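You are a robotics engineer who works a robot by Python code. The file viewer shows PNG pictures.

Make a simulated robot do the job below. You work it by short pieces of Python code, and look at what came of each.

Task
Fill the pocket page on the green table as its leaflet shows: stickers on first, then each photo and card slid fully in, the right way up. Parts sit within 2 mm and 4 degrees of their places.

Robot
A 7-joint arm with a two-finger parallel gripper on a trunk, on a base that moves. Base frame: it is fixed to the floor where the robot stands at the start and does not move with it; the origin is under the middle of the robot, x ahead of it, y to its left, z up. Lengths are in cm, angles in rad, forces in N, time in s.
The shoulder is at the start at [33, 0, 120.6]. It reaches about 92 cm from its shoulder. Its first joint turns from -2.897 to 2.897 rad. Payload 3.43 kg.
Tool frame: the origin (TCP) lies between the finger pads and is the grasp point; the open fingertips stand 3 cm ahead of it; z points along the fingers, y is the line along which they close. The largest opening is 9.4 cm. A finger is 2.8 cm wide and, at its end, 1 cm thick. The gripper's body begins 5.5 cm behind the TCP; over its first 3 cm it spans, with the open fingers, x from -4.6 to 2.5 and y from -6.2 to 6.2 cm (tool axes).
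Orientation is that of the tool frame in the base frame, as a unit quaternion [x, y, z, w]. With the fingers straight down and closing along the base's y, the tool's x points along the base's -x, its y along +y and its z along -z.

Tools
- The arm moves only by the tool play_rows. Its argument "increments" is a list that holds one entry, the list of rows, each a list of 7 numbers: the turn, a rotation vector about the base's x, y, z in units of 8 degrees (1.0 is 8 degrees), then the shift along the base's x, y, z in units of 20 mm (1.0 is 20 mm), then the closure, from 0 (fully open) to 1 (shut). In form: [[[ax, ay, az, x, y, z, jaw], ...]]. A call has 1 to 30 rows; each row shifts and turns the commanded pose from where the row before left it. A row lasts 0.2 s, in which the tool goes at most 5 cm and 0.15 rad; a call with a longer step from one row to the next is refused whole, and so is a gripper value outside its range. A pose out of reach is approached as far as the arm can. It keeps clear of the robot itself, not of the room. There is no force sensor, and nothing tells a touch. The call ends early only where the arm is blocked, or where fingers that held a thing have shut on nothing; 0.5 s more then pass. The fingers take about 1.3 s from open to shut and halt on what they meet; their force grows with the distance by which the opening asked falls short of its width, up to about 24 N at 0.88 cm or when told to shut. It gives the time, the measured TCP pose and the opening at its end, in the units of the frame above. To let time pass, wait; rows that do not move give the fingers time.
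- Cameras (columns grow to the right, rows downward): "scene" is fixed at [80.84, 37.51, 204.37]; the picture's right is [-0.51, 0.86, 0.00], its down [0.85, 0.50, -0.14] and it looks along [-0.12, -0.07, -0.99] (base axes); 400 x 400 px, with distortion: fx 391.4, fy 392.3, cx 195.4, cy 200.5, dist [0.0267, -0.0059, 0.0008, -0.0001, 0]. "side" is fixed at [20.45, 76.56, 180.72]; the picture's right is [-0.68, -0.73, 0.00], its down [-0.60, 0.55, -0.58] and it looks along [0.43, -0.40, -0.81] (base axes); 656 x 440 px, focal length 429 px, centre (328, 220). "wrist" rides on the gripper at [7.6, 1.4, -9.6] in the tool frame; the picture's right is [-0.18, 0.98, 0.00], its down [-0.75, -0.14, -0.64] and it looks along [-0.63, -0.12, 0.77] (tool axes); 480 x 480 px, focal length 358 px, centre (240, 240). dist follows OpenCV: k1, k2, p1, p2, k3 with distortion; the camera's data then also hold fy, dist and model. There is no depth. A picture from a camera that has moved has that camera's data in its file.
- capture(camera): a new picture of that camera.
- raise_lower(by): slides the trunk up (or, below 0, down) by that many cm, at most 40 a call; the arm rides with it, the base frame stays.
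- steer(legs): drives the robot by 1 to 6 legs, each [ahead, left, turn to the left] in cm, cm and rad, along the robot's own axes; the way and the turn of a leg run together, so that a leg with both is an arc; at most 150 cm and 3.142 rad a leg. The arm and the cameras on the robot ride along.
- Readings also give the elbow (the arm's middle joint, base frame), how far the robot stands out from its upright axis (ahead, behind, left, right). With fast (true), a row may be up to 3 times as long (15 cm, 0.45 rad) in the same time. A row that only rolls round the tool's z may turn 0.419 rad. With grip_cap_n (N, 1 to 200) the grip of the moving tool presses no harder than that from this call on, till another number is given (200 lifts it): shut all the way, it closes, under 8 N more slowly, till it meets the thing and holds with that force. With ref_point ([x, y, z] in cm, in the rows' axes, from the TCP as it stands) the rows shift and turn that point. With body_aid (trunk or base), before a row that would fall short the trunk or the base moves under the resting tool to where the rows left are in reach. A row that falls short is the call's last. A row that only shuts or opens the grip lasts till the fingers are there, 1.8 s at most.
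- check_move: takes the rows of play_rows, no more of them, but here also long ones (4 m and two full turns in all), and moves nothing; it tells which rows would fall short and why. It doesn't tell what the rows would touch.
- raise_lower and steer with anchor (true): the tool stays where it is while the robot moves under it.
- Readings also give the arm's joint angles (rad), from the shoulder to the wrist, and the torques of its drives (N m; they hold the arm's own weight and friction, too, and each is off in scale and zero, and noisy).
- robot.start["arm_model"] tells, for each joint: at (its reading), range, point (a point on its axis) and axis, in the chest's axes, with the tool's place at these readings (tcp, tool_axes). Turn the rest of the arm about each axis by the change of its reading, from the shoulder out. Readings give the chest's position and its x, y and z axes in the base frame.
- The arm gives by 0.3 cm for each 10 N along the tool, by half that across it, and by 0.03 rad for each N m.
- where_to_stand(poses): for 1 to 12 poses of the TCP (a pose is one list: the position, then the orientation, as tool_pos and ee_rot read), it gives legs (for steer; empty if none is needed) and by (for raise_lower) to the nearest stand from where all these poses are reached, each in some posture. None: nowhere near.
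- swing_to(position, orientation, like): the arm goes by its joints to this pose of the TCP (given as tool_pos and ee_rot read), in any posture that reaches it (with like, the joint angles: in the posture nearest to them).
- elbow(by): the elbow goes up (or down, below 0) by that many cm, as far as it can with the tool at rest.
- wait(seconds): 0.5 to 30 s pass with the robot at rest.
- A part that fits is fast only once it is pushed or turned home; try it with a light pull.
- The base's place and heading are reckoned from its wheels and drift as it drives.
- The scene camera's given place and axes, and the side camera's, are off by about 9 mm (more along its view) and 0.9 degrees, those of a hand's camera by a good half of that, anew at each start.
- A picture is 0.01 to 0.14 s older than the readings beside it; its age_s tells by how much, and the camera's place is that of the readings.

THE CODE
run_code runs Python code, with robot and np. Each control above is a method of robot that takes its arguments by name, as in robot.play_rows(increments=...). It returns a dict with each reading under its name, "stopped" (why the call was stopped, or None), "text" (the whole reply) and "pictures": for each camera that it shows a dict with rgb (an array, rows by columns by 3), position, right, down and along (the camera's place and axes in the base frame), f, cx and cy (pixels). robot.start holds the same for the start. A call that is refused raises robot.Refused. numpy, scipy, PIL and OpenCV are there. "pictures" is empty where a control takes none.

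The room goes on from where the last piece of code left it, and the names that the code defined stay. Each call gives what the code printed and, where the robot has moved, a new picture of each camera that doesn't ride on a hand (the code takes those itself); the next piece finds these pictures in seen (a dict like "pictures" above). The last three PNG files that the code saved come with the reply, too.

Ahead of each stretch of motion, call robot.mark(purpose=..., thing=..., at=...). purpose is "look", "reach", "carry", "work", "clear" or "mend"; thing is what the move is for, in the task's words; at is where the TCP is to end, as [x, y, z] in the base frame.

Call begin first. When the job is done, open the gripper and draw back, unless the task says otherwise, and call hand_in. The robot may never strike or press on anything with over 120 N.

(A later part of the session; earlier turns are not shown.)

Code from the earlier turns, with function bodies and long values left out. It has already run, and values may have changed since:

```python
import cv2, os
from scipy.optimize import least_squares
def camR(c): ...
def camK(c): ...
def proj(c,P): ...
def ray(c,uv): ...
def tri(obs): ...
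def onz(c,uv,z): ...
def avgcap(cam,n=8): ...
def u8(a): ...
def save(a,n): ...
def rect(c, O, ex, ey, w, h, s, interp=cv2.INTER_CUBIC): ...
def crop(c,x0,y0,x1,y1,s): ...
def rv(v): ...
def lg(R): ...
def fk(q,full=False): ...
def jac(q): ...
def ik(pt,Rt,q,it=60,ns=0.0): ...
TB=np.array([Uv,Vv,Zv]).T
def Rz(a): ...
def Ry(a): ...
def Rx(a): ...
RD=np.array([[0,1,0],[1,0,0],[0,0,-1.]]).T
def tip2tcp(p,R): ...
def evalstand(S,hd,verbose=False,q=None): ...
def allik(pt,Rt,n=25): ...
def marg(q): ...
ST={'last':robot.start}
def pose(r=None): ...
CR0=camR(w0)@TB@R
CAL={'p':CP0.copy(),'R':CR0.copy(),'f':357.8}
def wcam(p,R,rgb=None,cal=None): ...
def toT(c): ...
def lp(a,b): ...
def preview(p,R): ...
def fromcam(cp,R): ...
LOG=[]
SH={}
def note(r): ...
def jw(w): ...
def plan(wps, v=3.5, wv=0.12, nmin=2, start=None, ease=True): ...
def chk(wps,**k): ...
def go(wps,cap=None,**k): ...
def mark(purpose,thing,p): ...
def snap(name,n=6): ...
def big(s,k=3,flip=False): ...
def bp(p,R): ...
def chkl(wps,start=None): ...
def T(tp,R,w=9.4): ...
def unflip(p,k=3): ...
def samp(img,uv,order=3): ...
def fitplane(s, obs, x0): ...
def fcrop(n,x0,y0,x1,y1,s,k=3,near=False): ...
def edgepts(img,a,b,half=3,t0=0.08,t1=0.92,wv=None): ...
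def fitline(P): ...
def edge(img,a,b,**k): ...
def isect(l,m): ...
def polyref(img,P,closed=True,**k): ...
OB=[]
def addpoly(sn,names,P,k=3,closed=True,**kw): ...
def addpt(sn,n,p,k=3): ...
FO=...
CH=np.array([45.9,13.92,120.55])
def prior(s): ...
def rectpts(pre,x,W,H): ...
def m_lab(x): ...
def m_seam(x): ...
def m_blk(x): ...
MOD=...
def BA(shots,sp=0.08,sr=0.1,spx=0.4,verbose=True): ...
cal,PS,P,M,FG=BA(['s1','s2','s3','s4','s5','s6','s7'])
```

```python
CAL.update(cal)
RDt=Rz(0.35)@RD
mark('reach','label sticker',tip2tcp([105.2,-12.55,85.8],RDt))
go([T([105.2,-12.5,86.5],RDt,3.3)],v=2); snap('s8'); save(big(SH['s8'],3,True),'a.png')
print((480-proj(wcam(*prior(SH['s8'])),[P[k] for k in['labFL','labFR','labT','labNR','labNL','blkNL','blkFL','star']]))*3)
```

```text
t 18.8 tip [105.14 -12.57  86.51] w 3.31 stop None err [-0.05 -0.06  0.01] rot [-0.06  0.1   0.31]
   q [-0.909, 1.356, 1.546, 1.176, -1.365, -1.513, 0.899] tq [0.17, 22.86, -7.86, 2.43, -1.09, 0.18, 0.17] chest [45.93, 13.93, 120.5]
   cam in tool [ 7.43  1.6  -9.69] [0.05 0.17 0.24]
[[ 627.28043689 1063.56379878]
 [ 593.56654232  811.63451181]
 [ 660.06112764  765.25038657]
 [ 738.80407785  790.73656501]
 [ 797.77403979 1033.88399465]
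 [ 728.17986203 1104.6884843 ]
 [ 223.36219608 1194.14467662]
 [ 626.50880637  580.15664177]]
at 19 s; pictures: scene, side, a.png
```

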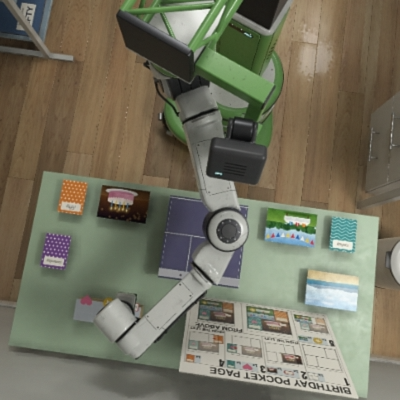

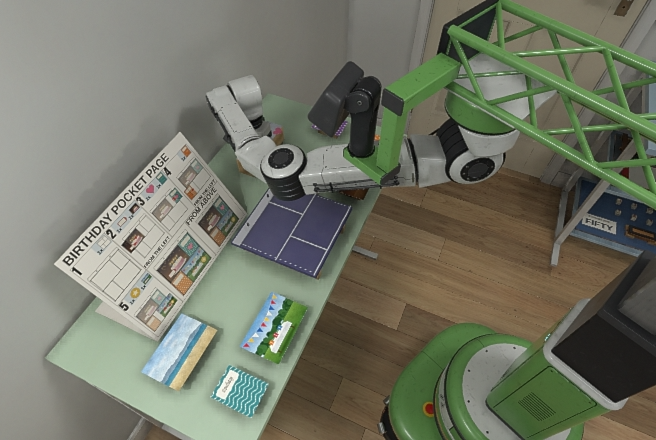

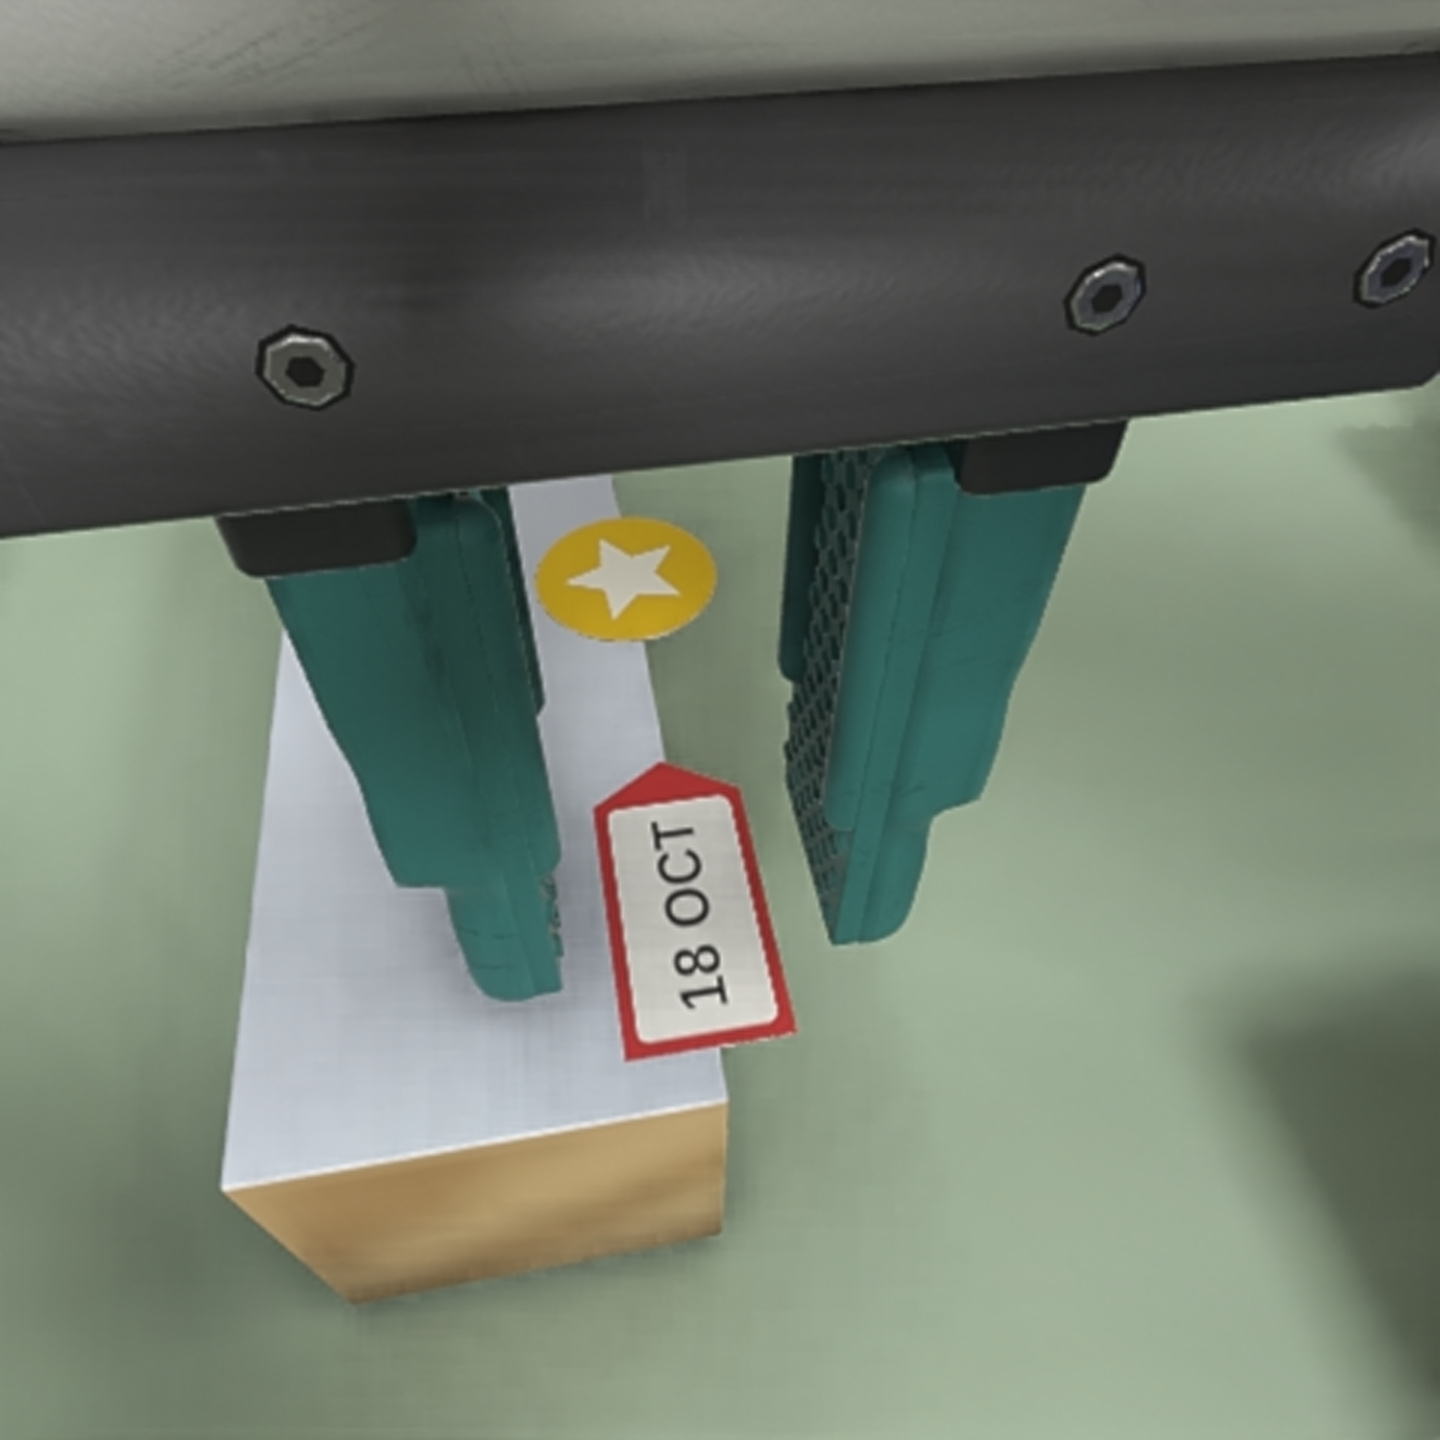

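```python
addpoly('s8',['labFL','labFR','labT','labNR','labNL'],[(625,1062),(593,809),(659,763),(739,789),(797,1032)],half=2.2)
addpoly('s8',['blkFL','blkNL'],[(265,800),(222,1189),(728,1099),(720,1050)],closed=False)
addpt('s8','blkNLb',(722,1233));addpt('s8','blkFLb',(350,1304));addpt('s8','star',(626.5,577))
FO+=[(3.31,1,1,(561.5/3,990/3)),(3.31,-1,1,(834/3,945/3)),(3.31,-1,-1,(786/3,783/3))]
FO=[f for f in FO if not(f[0]==6.9 and f[1]==1 and f[2]==-1)]
cal,PS,P,M,FG=BA(['s1','s2','s3','s4','s5','s6','s7','s8']); CAL.update(cal)
p,R=PS['s8']; print(p+3*R[:,2],np.degrees(lg(R@RD.T)))
save(fcrop('s8',420,720,960,1140,8),'a.png')
```

```text
s8 ['labFL', 'labFR', 'labT', 'labNR', 'labNL'] [0.3 0.2 0.4 0.1 0.1]
s8 ['blkFL', 'blkNL'] [1.1 1.3]
cam [ 7.55  1.01 -9.46] [0.04 0.03 0.07] [0.45 0.32 0.09] [0.1  0.11 0.1 ] fing [ 1.343  0.086 -0.006]
s1 [-0.01  0.03  0.02] [ 0.03  0.   -0.03] rms 0.25 []
s2 [ 0.02 -0.04  0.01] [-0.03 -0.05  0.05] rms 0.14 []
s3 [ 0.04 -0.05 -0.02] [-0.02 -0.03  0.01] rms 0.35 [('pinL', array([-0.,  1.]))]
s4 [-0.02  0.02 -0.02] [ 0.04  0.01 -0.04] rms 0.14 []
s5 [ 0.02  0.05 -0.01] [ 0.01 -0.   -0.01] rms 0.04 []
s6 [-0.01 -0.01  0.04] [ 0.03 -0.03 -0.01] rms 0.45 [('labNR', array([-0.6, -1.6])), ('labNL', array([0.9, 0.4]))]
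s7 [-0.02 -0.    0.01] [ 0.03 -0.01 -0.01] rms 0.30 []
s8 [-0.01  0.01 -0.04] [ 0.04 -0.    0.03] rms 0.11 []
cake [ 75.55 -20.29  83.52   0.28  15.19  10.1 ]
or [ 75.65 -36.32  83.38   0.34   7.63  10.14]
lab [105.19 -12.76  85.92   0.39   4.58   2.19   0.69]
seam [82.5   5.7  87.63  0.19 23.72 10.59]
blk [108.13 -19.26  85.87   0.28  19.03   5.97   5.88]
{'heartT': array([103.54, -26.18,  85.62]), 'lf1': array([105.61,  17.43,  90.51]), 'lf2': array([105.51,  14.61,  90.1 ]), 'lf3': array([101.52,   8.56,  82.66]), 'lf4': array([101.43,  23.11,  82.98]), 'lf5': array([106.75,  19.66,  92.41]), 'lf6': array([100.3 ,  19.69,  81.09]), 'pinL': array([94.35, 11.16, 88.27]), 'star': array([105.22, -19.36,  85.82])}
[[0.0, -0.2], [-0.2, -1.0], [-0.1, -0.5], [0.0, -0.1], [0.2, -0.0], [0.3, 0.4], [-0.3, 0.3], [-0.1, 0.1], [0.4, 0.1], [-0.2, 1.2]]
[105.22272106 -12.63260237  86.4967014 ] [-0.0036332   0.12452508  0.5940193 ]
at 19 s; pictures: a.png
```

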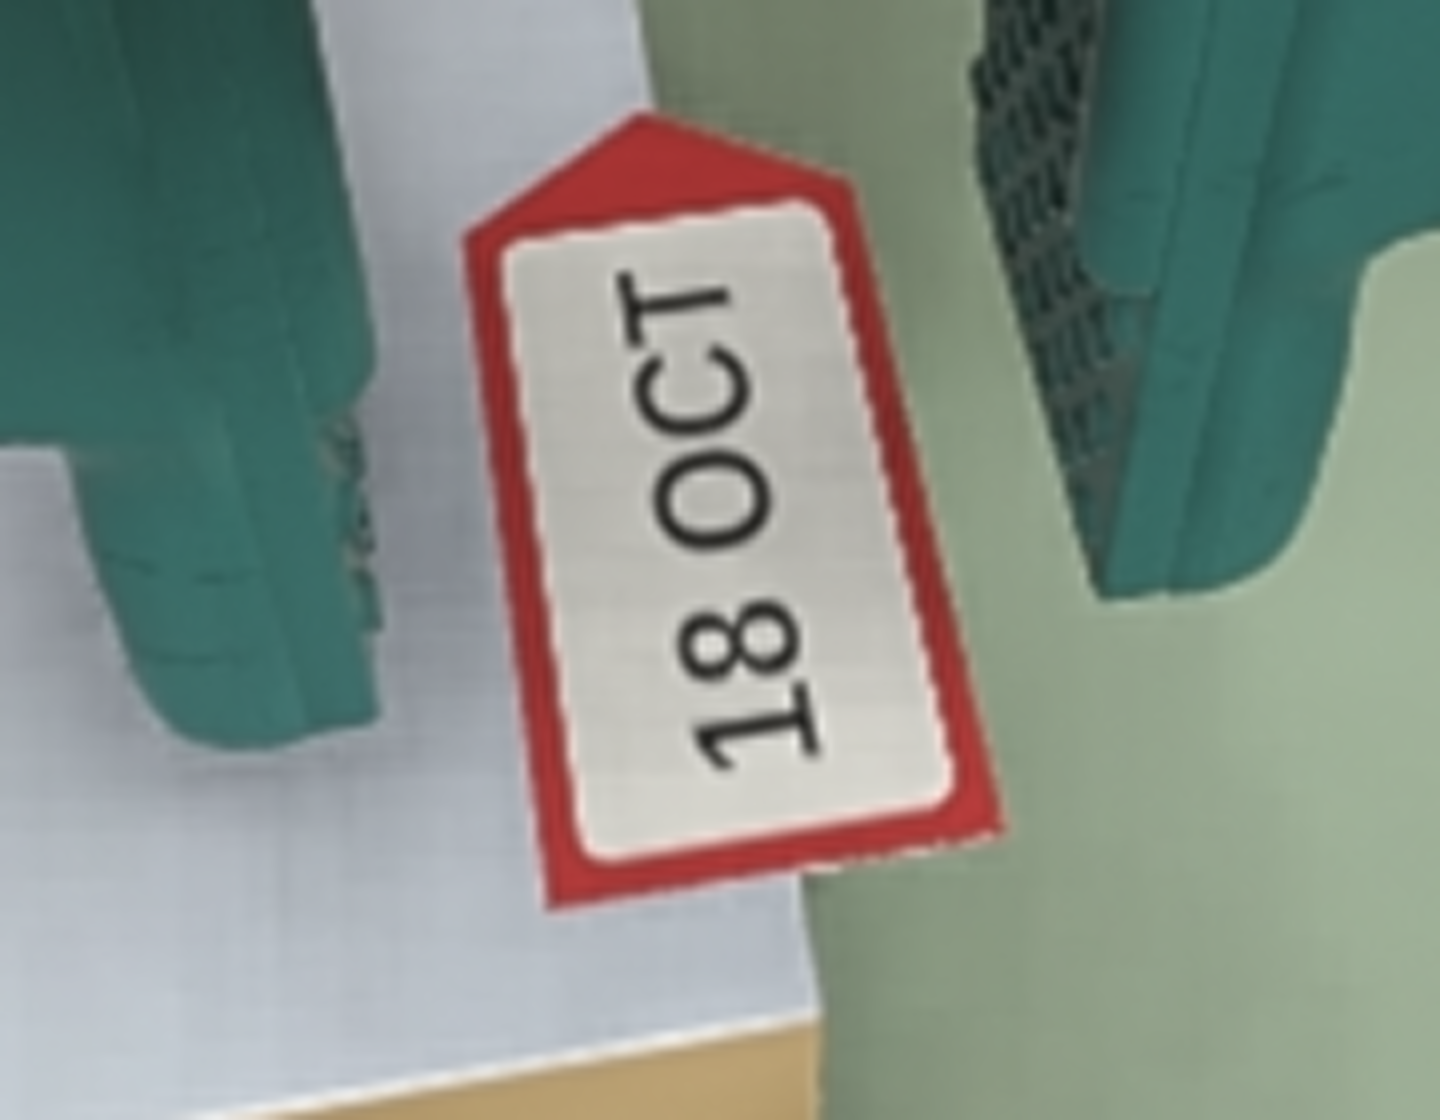

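```python
from scipy.ndimage import gaussian_filter, binary_erosion, binary_dilation
def gmask(w,grow=3):
    c=wcam(np.zeros(3),np.eye(3)); m=np.zeros((480,480),np.uint8)
    for sy in(1,-1):
        for (z0,z1,t0,t1,i0) in((3.03,1.3,1.1,1.25,0.0),(1.5,-4,1.75,2.2,-0.08)):
            Pq=[[sx*1.42,sy*(w/2+t),z] for sx in(1,-1) for z,tt in((z0,t0),(z1,t1)) for t in(i0,tt)]
            cv2.fillConvexPoly(m,cv2.convexHull(proj(c,Pq).astype(np.int32)),1)
    cv2.fillConvexPoly(m,np.array([[0,351],[480,300],[480,480],[0,480]],np.int32),1)
    return binary_dilation(m,iterations=grow)
def hp(img,a=0.7,b=5): return gaussian_filter(img,(a,a,0))-gaussian_filter(img,(b,b,0))
def grid(u0,u1,v0,v1,z,d=0.05):
    a,b=np.meshgrid(np.arange(u0,u1,d),np.arange(v0,v1,d)); return np.c_[a.ravel(),b.ravel(),np.full(a.size,z)]
def vis(s,ps,X,grow=6):
    uv=proj(wcam(*ps),X); ok=(uv>4).all(1)&(uv<476).all(1); m=gmask(s['r']['gripper_width'],grow)
    if s.get('mask') is not None: m=m|s['mask']
    i=np.clip(uv.astype(int),0,479); return ok&~m[i[:,1],i[:,0]]
def track(ref,pref,new,X,init=None,sr=0.07,verbose=True):
    a,b=SH[ref],SH[new]; p0,R0=prior(b); pi=p0 if init is None else init
    X=X[vis(a,pref,X)&vis(b,(pi,R0),X)]; x=np.r_[pi-p0,0,0,0,1,1,1,0,0,0]
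    for sg in(2.5,0.8):
        A=samp(gaussian_filter(a['rgb'],(sg,sg,0)),proj(wcam(*pref),X),1); I=gaussian_filter(b['rgb'],(sg,sg,0))
        Xc=X[:,:2]-X[:,:2].mean(0); Xc/=Xc.std(0); Bs=np.c_[np.ones(len(X)),Xc,Xc**2,Xc[:,0]*Xc[:,1]]
        Q=[np.linalg.qr(np.c_[Bs*A[:,[i]],np.ones(len(X))])[0] for i in range(3)]
        def f(x):
            B=samp(I,proj(wcam(p0+x[:3],rv(np.radians(x[3:6]))@R0),X),1)
            return np.concatenate([(B[:,i]-Q[i]@(Q[i].T@B[:,i]))/25 for i in range(3)]+[x[3:6]/sr])
        o=least_squares(f,x[:6],diff_step=None,x_scale=0.1,jac=lambda x:np.stack([(f(x+e*0.01)-f(x-e*0.01))/0.02 for e in np.eye(6)],1),max_nfev=25); x=o.x
    p,R=p0+x[:3],rv(np.radians(x[3:6]))@R0; PS[new]=(p,R)
    if verbose: print('   track',new,'tip',(p+3*R[:,2]).round(3),'vs cmd',(p+3*R[:,2]-b['cmd'][0]-3*b['cmd'][1][:,2]).round(3),np.degrees(lg(R@b['cmd'][1].T)).round(2),'rms %.1f n %d'%(o.fun[:-3].std()*25,len(X)))
    return p,R
Xblk=np.vstack([grid(104.0,106.5,-20.6,-18.1,85.92),grid(110.6,111.6,-14,-10,85.87),grid(105.5,110.8,-10.1,-9.55,85.87)])
Xlab=grid(103.9,106.5,-15.2,-10.3,85.92)
go([T([105.17,-12.45,85.98],RDt,3.3)],v=1); snap('s9'); track('s8',PS['s8'],'s9',np.vstack([Xblk,Xlab]));
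im=SH['s9']['rgb'].copy(); m=gmask(3.3,1); im[m&~binary_erosion(m)]=255; save(big({'rgb':im},2,True),'a.png')
```

```text
t 19.8 tip [105.19 -12.51  86.08] w 3.34 stop None err [ 0.02 -0.06  0.1 ] rot [0.   0.   0.31]
   q [-0.911, 1.349, 1.55, 1.173, -1.358, -1.504, 0.901] tq [-0.21, 22.29, -7.29, 3.07, -1.22, -0.11, 0.09] chest [45.93, 13.93, 120.5]
   cam in tool [ 7.58  1.4  -9.53] [0.01 0.09 0.24]
   track s9 tip [105.237 -12.536  85.972] vs cmd [ 0.067 -0.086 -0.008] [-0.02 -0.06  0.28] rms 3.3 n 10362
at 20 s; pictures: scene, side, a.png
```

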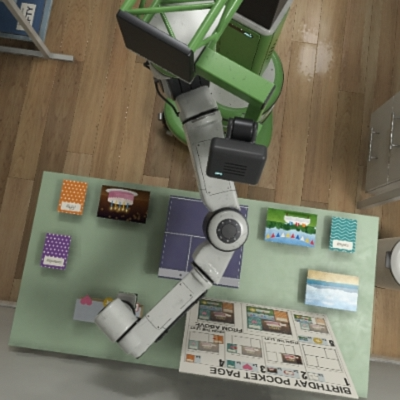

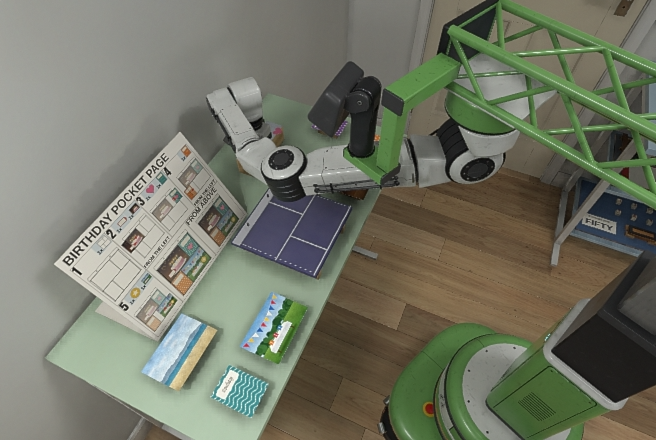

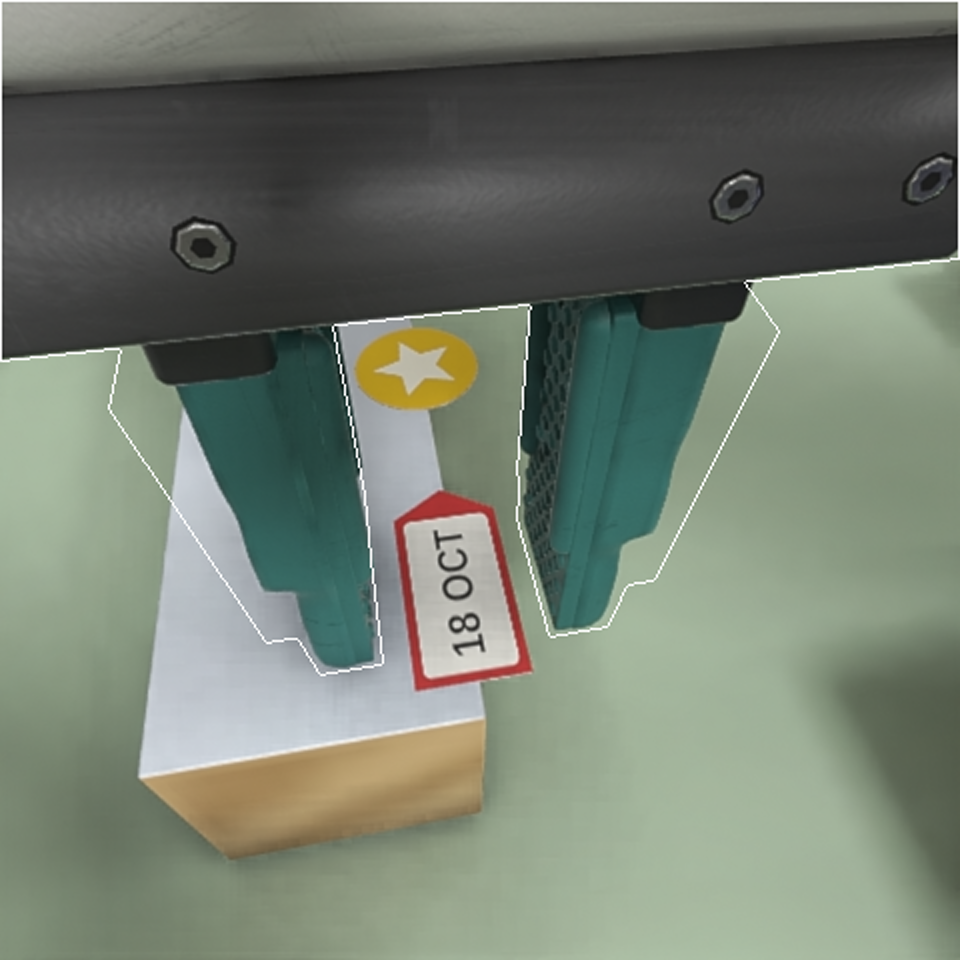

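```python
go([T([105.13,-12.45,85.79],RDt,3.3)],v=1); snap('s10'); track('s8',PS['s8'],'s10',np.vstack([Xblk,Xlab]));
```

```text
t 20.4 tip [105.19 -12.51  86.08] w 3.34 stop None err [ 0.06 -0.06  0.29] rot [0.   0.   0.31]
   q [-0.911, 1.347, 1.548, 1.175, -1.356, -1.504, 0.901] tq [-0.23, 20.1, -5.71, 2.51, -1.12, 0.0, 0.06] chest [45.91, 13.93, 120.51]
   cam in tool [ 7.59  1.38 -9.53] [-0.07  0.09  0.24]
   track s10 tip [105.243 -12.537  85.97 ] vs cmd [ 0.113 -0.087  0.18 ] [-0.03 -0.09  0.28] rms 3.3 n 10362
at 20 s; pictures: scene, side
```

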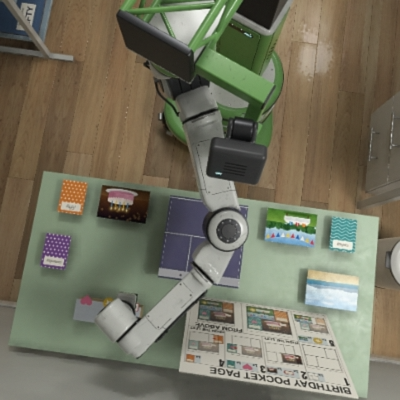

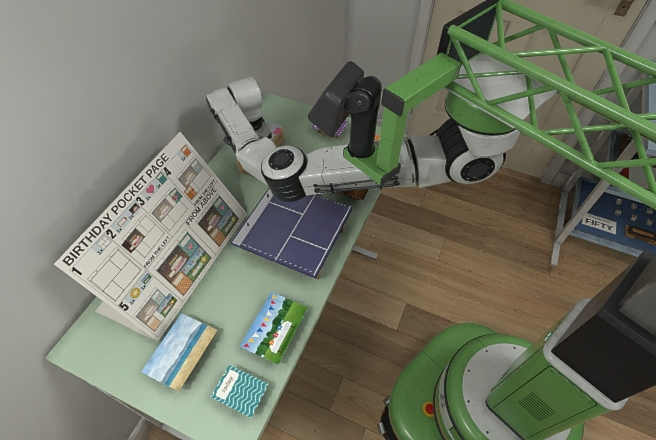

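```python
def hold(n=3,cap=None):
    kw={} if cap is None else {'grip_cap_n':cap}
    return note(robot.play_rows(increments=[[[0,0,0,0,0,0,jw(ST['cmd'][2])]]*n],**kw))
go([T([105.13,-12.45,85.92],RDt,1.85)],v=1,cap=5); snap('s11'); track('s8',PS['s8'],'s11',Xblk);track('s8',PS['s8'],'s11',Xlab);
save(fcrop('s11',420,720,960,1140,7),'a.png')
```

```text
t 21.8 tip [105.14 -12.54  86.08] w 2.20 stop None err [ 0.01 -0.09  0.16] rot [-0.03 -0.16  0.05]
   q [-0.915, 1.347, 1.548, 1.18, -1.354, -1.504, 0.899] tq [-0.02, 22.49, -6.41, 3.17, -1.6, -0.51, 0.06] chest [45.93, 13.93, 120.49]
   cam in tool [ 7.59  1.38 -9.53] [-0.02  0.11  0.13]
   track s11 tip [105.193 -12.56   85.971] vs cmd [ 0.063 -0.11   0.051] [-0.04 -0.11  0.18] rms 3.0 n 4698
   track s11 tip [105.189 -12.549  85.987] vs cmd [ 0.059 -0.099  0.067] [ 0.01 -0.12  0.06] rms 5.6 n 3464
at 22 s; pictures: scene, side, a.png
```

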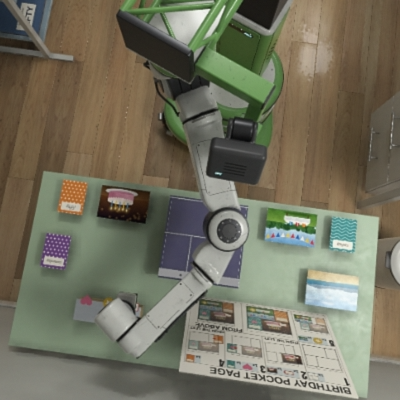

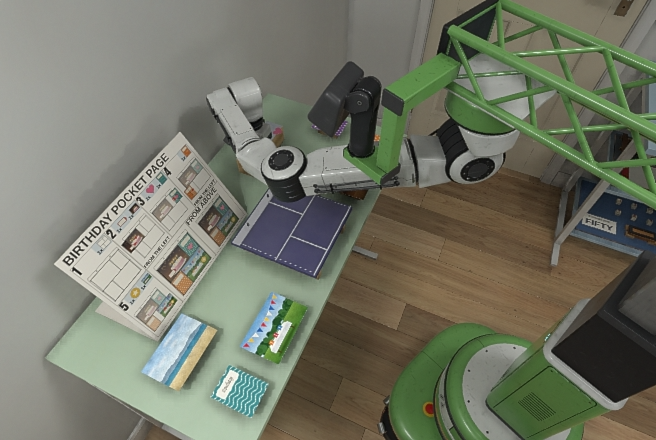

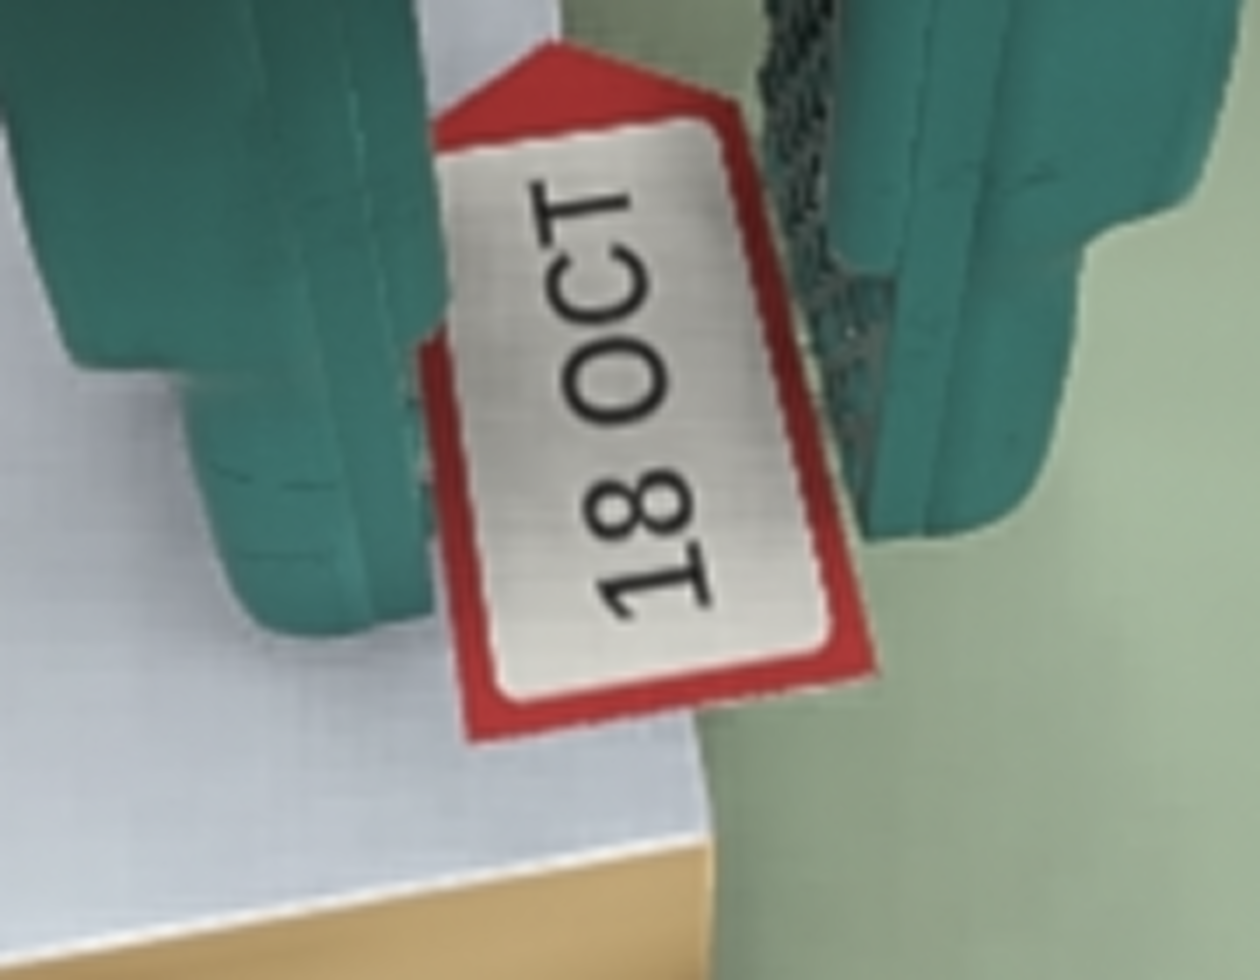

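```python
mark('carry','label sticker',tip2tcp([73.1,-16.4,83.6],RDt))
go([T([105.2,-12.45,86.4],RDt,1.85)],v=0.25); snap('s12'); track('s8',PS['s8'],'s12',Xblk);track('s8',PS['s8'],'s12',Xlab,init=PS['s11'][0]);
save(fcrop('s12',420,720,960,1140,7),'a.png')
```

```text
STOPPED time: 23.0
tool_pos: [101.93, 28.81, 89.34]
ee_rot: [0.552, 0.834, 0.001, 0.001]
gripper_width: 1.65
joint angles: [-0.909, 1.353, 1.543, 1.176, -1.358, -1.513, 0.902]
joint torques: [-0.26, 23.29, -7.91, 2.94, -1.11, 0.15, 0.12]
elbow: [71.01, 40.2, 112.84]
joints allow a turn about the tool's z of: [2.094, -4.014]
trunk travel left (down, up): [-40.1, 20.9]
robot x, y, heading: [12.9, 14.17, -0.001]
stands out: [94.7, 45.0, 33.7, 29.2]
chest position: [45.93, 13.93, 120.5]
chest axes: [[1.0, 0.0014, -0.0002], [-0.0014, 1.0, -0.0001], [0.0002, 0.0001, 1.0]]
stopped in row 3: the held thing left the tool; the commanded pose is now the measured one
t 23.0 tip [105.18 -12.58  86.34] w 1.65 stop stopped in row 3: the held thing left the tool; the commanded pose is now the measured one err [0. 0. 0.] rot [0. 0. 0.]
   q [-0.909, 1.353, 1.543, 1.176, -1.358, -1.513, 0.902] tq [-0.26, 23.29, -7.91, 2.94, -1.11, 0.15, 0.12] chest [45.93, 13.93, 120.5]
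Traceback (most recent call last):
  File "code27", line 3, in <module>
    go([T([105.2,-12.45,86.4],RDt,1.85)],v=0.25); snap('s12'); track('s8',PS['s8'],'s12',Xblk);track('s8',PS['s8'],'s12',Xlab,init=PS['s11'][0]);
    ~~^^^^^^^^^^^^^^^^^^^^^^^^^^^^^^^^^^^^^^^^^^
  File "code10", line 42, in go
    print('STOPPED',r['text']); ST['cmd']=pose(r)+(e[2],); note(r); raise RuntimeError('stopped')
                                                                    ^^^^^^^^^^^^^^^^^^^^^^^^^^^^^
RuntimeError: stopped
at 23 s; pictures: scene, side
```

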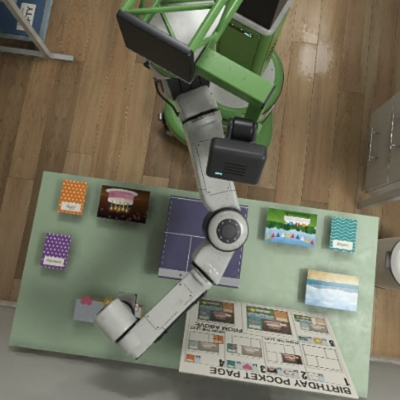

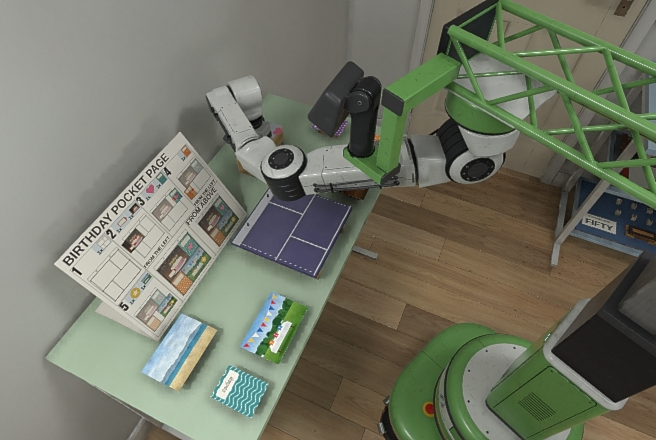

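```python
snap('s12'); track('s8',PS['s8'],'s12',Xblk);track('s8',PS['s8'],'s12',Xlab);
save(fcrop('s12',420,660,960,1200,7),'a.png')
print(LOG[-2][0]['text'])
```

```text
cam in tool [ 7.56  1.51 -9.7 ] [0.14 0.09 0.16]
   track s12 tip [105.274 -12.635  86.425] vs cmd [ 0.092 -0.059  0.085] [0.01 0.12 0.04] rms 2.8 n 4136
   track s12 tip [105.273 -12.625  86.444] vs cmd [ 0.091 -0.05   0.104] [ 0.06  0.09 -0.01] rms 5.5 n 2590
time: 21.8
tool_pos: [101.88, 28.83, 89.08]
ee_rot: [0.552, 0.834, 0.001, 0.001]
gripper_width: 2.2
joint angles: [-0.915, 1.347, 1.548, 1.18, -1.354, -1.504, 0.899]
joint torques: [-0.02, 22.49, -6.41, 3.17, -1.6, -0.51, 0.06]
elbow: [70.97, 40.21, 112.55]
joints allow a turn about the tool's z of: [2.094, -4.014]
trunk travel left (down, up): [-40.1, 20.9]
robot x, y, heading: [12.9, 14.17, -0.001]
stands out: [94.6, 45.0, 33.8, 29.2]
chest position: [45.93, 13.93, 120.49]
chest axes: [[1.0, 0.0014, -0.0003], [-0.0014, 1.0, -0.0001], [0.0003, 0.0001, 1.0]]
at 23 s; pictures: a.png
```

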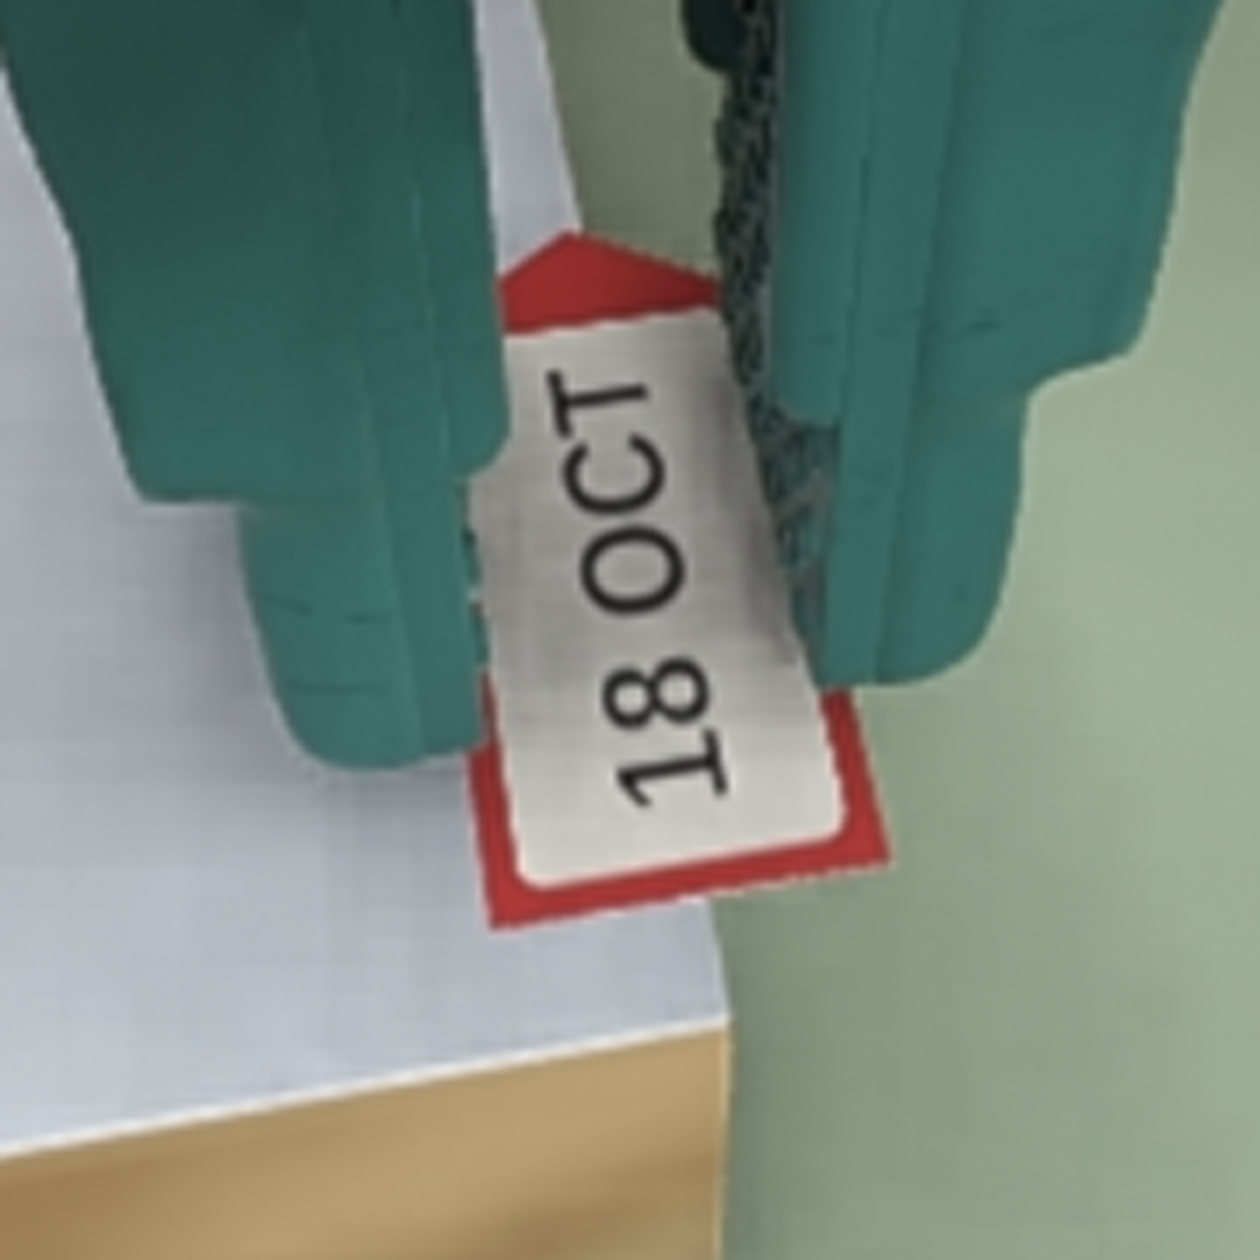

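```python
def force(r,t0):
    q=np.array(r['joint angles']); p,R,ps,ax=fk(q,True); tip=p+3*R[:,2]
    J=np.cross(ax,tip-ps)/100; sg=np.array([.3,.35,.2,.25,.08,.08,.05])
    d=np.array(r['joint torques'])-t0
    F=np.linalg.lstsq(J/sg[:,None],-d/sg,rcond=None)[0]
    return (np.array(r['chest axes']).T@F@TB).round(1),((J@F+d)/sg).round(1)
t0=np.mean([SH[k]['r']['joint torques'] for k in('s8','s12')],0)
for k in('s7','s8','s9','s10','s11','s12'): print(k,force(SH[k]['r'],t0))
print(jac(np.array(SH['s11']['r']['joint angles']))[2].round(0))
```

```text
s7 (array([-0.1, -0.4, -0.3]), array([ 1.1,  3. ,  2.8, -1.4, -1. ,  0.3,  0.1]))
s8 (array([-0.1,  0.1,  0.3]), array([ 0.5, -0.2, -0.3, -1. , -0.1, -0.2,  0.5]))
s9 (array([ 1.5, -0.2,  0.8]), array([-0.6, -0. ,  0.1,  0.9,  0. ,  0.2, -1.1]))
s10 (array([1.5, 0.3, 5.4]), array([-1.6,  0.1,  0.5, -0.6, -1.2,  0.8, -1.7]))
s11 (array([ 3.7, -0.3,  0.8]), array([-0.3,  2.4,  2.3, -0.2, -1.1,  0.7, -1.7]))
s12 (array([ 0.1, -0.1, -0.3]), array([-0.5,  0.2,  0.3,  1. ,  0.1,  0.2, -0.5]))
[[ 15.  19. -21.  -7.   5.  20.   0.]
 [-56.  25.   6. -33.  20.  -5.   0.]
 [  0.  46. -34.   7.  -6.   0.   0.]
 [  0.  24.  18.  -4.  29.  -8.   0.]
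 [  0. -18.  23.  -6.  -8. -29.   0.]
 [-30.   0.  -7. -29.  -2.  -0. -30.]]
at 23 s; pictures: none, as the robot has not moved
```

```python
mark('mend','label sticker',tip2tcp([105.2,-12.55,85.9],RDt))
Rg=Rz(0.4)@Ry(-2.5)@RD
go([T([105.11,-12.48,86.2],Rg,2.9)],v=1,cap=14)
go([T([105.11,-12.48,85.79],Rg,2.9)],v=1); snap('s13'); track('s8',PS['s8'],'s13',np.vstack([Xblk,Xlab])); print(force(ST['last'],t0))
```

```text
t 24.3 tip [105.15 -12.58  86.32] w 2.92 stop None err [ 0.05 -0.11  0.12] rot [0.18 0.15 0.01]
   q [-0.93, 1.353, 1.55, 1.227, -1.328, -1.491, 0.871] tq [-0.65, 23.6, -7.9, 2.32, -1.13, 0.08, 0.15] chest [45.93, 13.93, 120.5]
t 25.0 tip [105.   -12.65  85.87] w 2.91 stop None err [-0.1  -0.18  0.08] rot [0.18 0.15 0.01]
   q [-0.929, 1.346, 1.552, 1.223, -1.323, -1.485, 0.871] tq [0.33, 22.17, -7.98, 2.33, -0.83, 0.43, 0.18] chest [45.92, 13.93, 120.51]
   cam in tool [ 7.55  1.59 -9.63] [0.15 0.17 0.25]
   track s13 tip [105.148 -12.614  85.922] vs cmd [ 0.038 -0.134  0.132] [0.25 0.22 0.03] rms 3.5 n 9942
(array([-1.4,  0.5,  1.6]), array([ 0.7, -1.5, -1.5, -0.4,  0.7, -0.7,  0.7]))
at 25 s; pictures: scene, side
```

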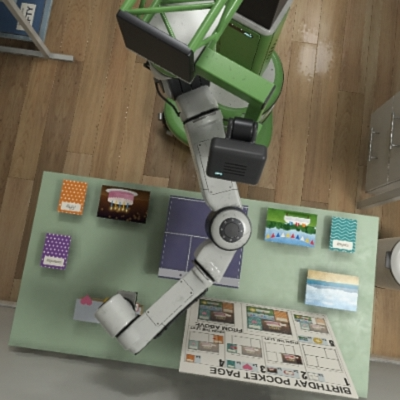

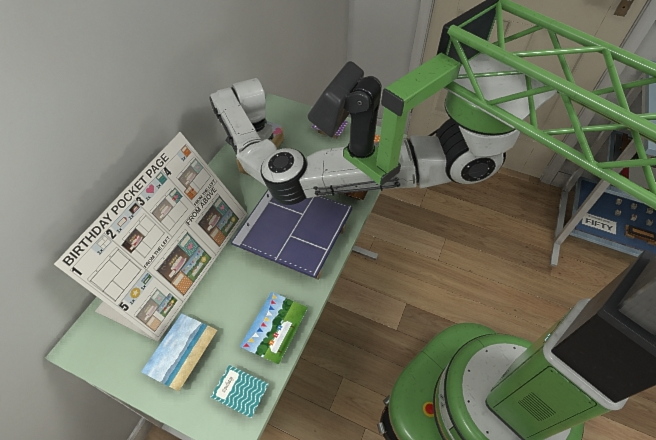

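```python
Rg=Rz(0.4)@Ry(-2.5)@Rx(-0.2)@RD
go([T([105.12,-12.48,85.77],Rg,1.5)],v=1,cap=14); snap('s14'); track('s8',PS['s8'],'s14',Xblk);track('s8',PS['s8'],'s14',Xlab); print(force(ST['last'],t0))
save(fcrop('s14',420,720,960,1140,6),'a.png')
```

```text
t 26.1 tip [105.03 -12.66  85.87] w 2.18 stop None err [-0.08 -0.18  0.1 ] rot [-0.03  0.15 -0.06]
   q [-0.934, 1.342, 1.548, 1.225, -1.323, -1.482, 0.874] tq [-0.09, 23.61, -7.86, 2.63, -0.81, 0.25, 0.11] chest [45.92, 13.92, 120.5]
   cam in tool [ 7.67  1.51 -9.79] [-0.13  0.22  0.26]
   track s14 tip [105.194 -12.628  85.935] vs cmd [ 0.074 -0.148  0.165] [ 0.07  0.15 -0.06] rms 3.1 n 4631
   track s14 tip [105.19  -12.621  85.942] vs cmd [ 0.07  -0.141  0.172] [ 0.03  0.14 -0.11] rms 4.9 n 3432
(array([-1. , -0.4,  0.2]), array([ 0.9,  0.7,  0.4,  1. ,  0.8, -0.3, -0.7]))
at 26 s; pictures: scene, side, a.png
```

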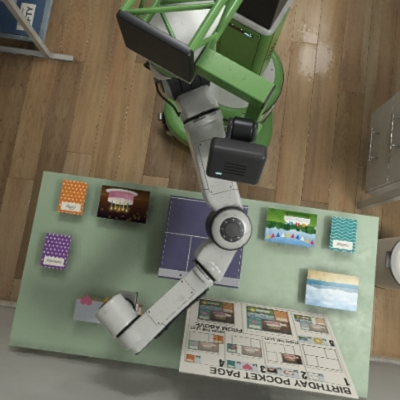

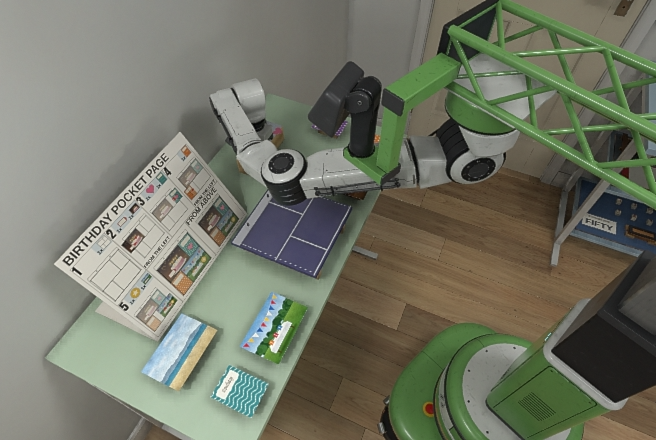

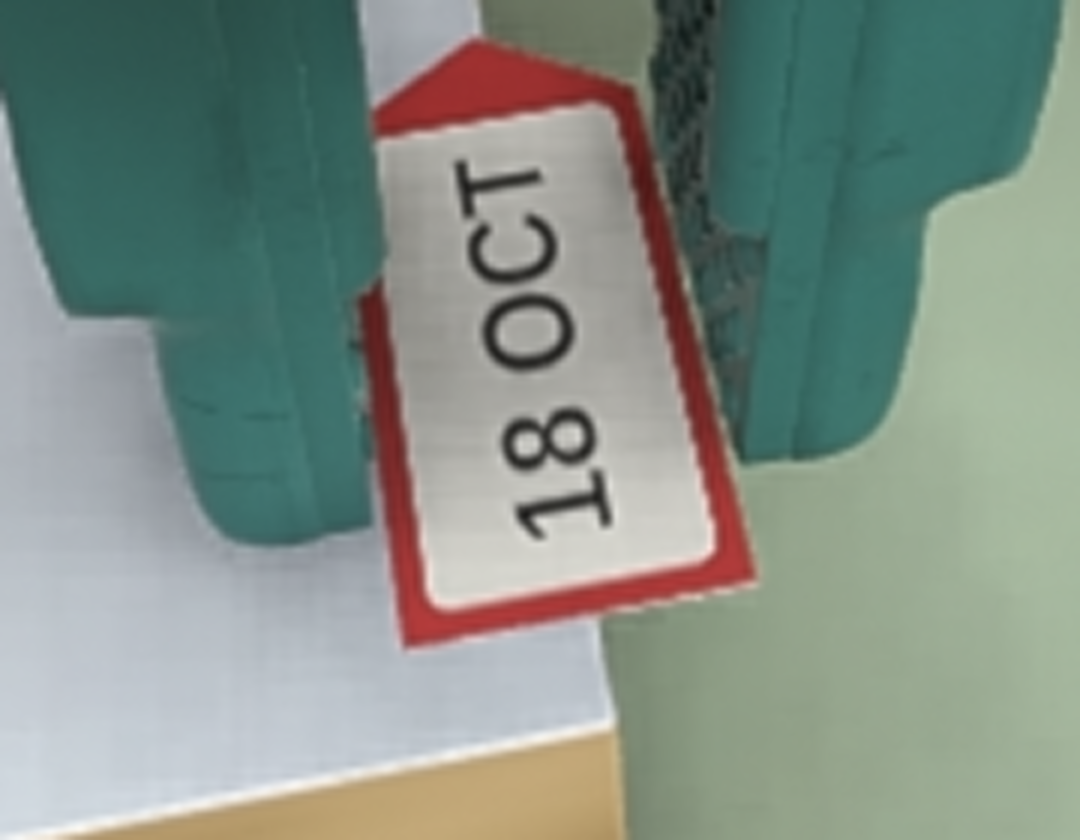

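```python
def about(pt,dR,dp=(0,0,0),w=None):
    p,R,w0=ST['cmd']; c=p+R@np.array(pt,float); R2=dR@R
    return (c+np.array(dp)-R2@np.array(pt,float),R2,w0 if w is None else w)
mark('work','label sticker',tip2tcp([105.2,-12.55,86.0],RDt))
go([about([0,1.1,3],Ry(3.2),[0,0,-0.03])],wv=0.03); snap('s15'); track('s8',PS['s8'],'s15',Xlab); track('s8',PS['s8'],'s15',Xblk);print(force(ST['last'],t0))
save(np.hstack([fcrop('s14',540,720,900,1140,6),fcrop('s15',540,720,900,1140,6)]),'a.png')
```

```text
STOPPED time: 27.8
tool_pos: [102.05, 28.81, 89.04]
ee_rot: [0.553, 0.833, -0.007, -0.005]
gripper_width: 1.54
joint angles: [-0.902, 1.344, 1.538, 1.154, -1.358, -1.522, 0.918]
joint torques: [0.22, 22.5, -7.13, 2.46, -1.08, 0.19, 0.11]
elbow: [71.29, 39.98, 112.39]
joints allow a turn about the tool's z of: [2.094, -4.014]
trunk travel left (down, up): [-40.1, 20.9]
robot x, y, heading: [12.9, 14.17, -0.001]
stands out: [94.9, 45.0, 33.5, 29.2]
chest position: [45.92, 13.93, 120.5]
chest axes: [[1.0, 0.0014, -0.0002], [-0.0014, 1.0, -0.0001], [0.0002, 0.0001, 1.0]]
stopped in row 3: the held thing left the tool; the commanded pose is now the measured one
t 27.8 tip [105.23 -12.62  86.04] w 1.54 stop stopped in row 3: the held thing left the tool; the commanded pose is now the measured one err [0. 0. 0.] rot [0. 0. 0.]
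   q [-0.902, 1.344, 1.538, 1.154, -1.358, -1.522, 0.918] tq [0.22, 22.5, -7.13, 2.46, -1.08, 0.19, 0.11] chest [45.92, 13.93, 120.5]
Traceback (most recent call last):
  File "code32", line 6, in <module>
    go([about([0,1.1,3],Ry(3.2),[0,0,-0.03])],wv=0.03); snap('s15'); track('s8',PS['s8'],'s15',Xlab); track('s8',PS['s8'],'s15',Xblk);print(force(ST['last'],t0))
    ~~^^^^^^^^^^^^^^^^^^^^^^^^^^^^^^^^^^^^^^^^^^^^^^^^
  File "code10", line 42, in go
    print('STOPPED',r['text']); ST['cmd']=pose(r)+(e[2],); note(r); raise RuntimeError('stopped')
                                                                    ^^^^^^^^^^^^^^^^^^^^^^^^^^^^^
RuntimeError: stopped
at 28 s; pictures: scene, side
```

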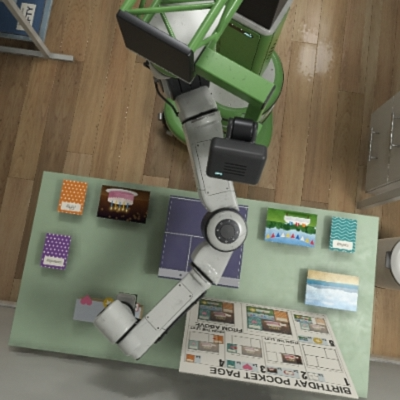

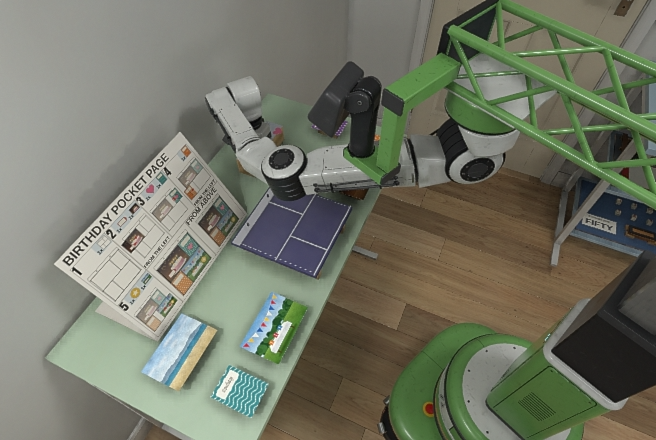

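```python
snap('s15'); track('s8',PS['s8'],'s15',Xlab); track('s8',PS['s8'],'s15',Xblk);print(force(ST['last'],t0))
save(np.hstack([fcrop('s14',540,720,900,1140,6),fcrop('s15',540,720,900,1140,6)]),'a.png')
```

```text
cam in tool [ 7.62  1.44 -9.65] [-0.15  0.03  0.18]
   track s15 tip [105.264 -12.592  86.035] vs cmd [ 0.03   0.026 -0.006] [ 0.04 -0.06 -0.  ] rms 5.9 n 2182
   track s15 tip [105.268 -12.604  86.019] vs cmd [ 0.035  0.014 -0.022] [-0.02 -0.03  0.05] rms 3.4 n 4023
(array([0.1, 0.2, 1.8]), array([ 0.4,  1. ,  0.8, -0.7, -0.4,  0.1, -0.7]))
at 28 s; pictures: a.png
```

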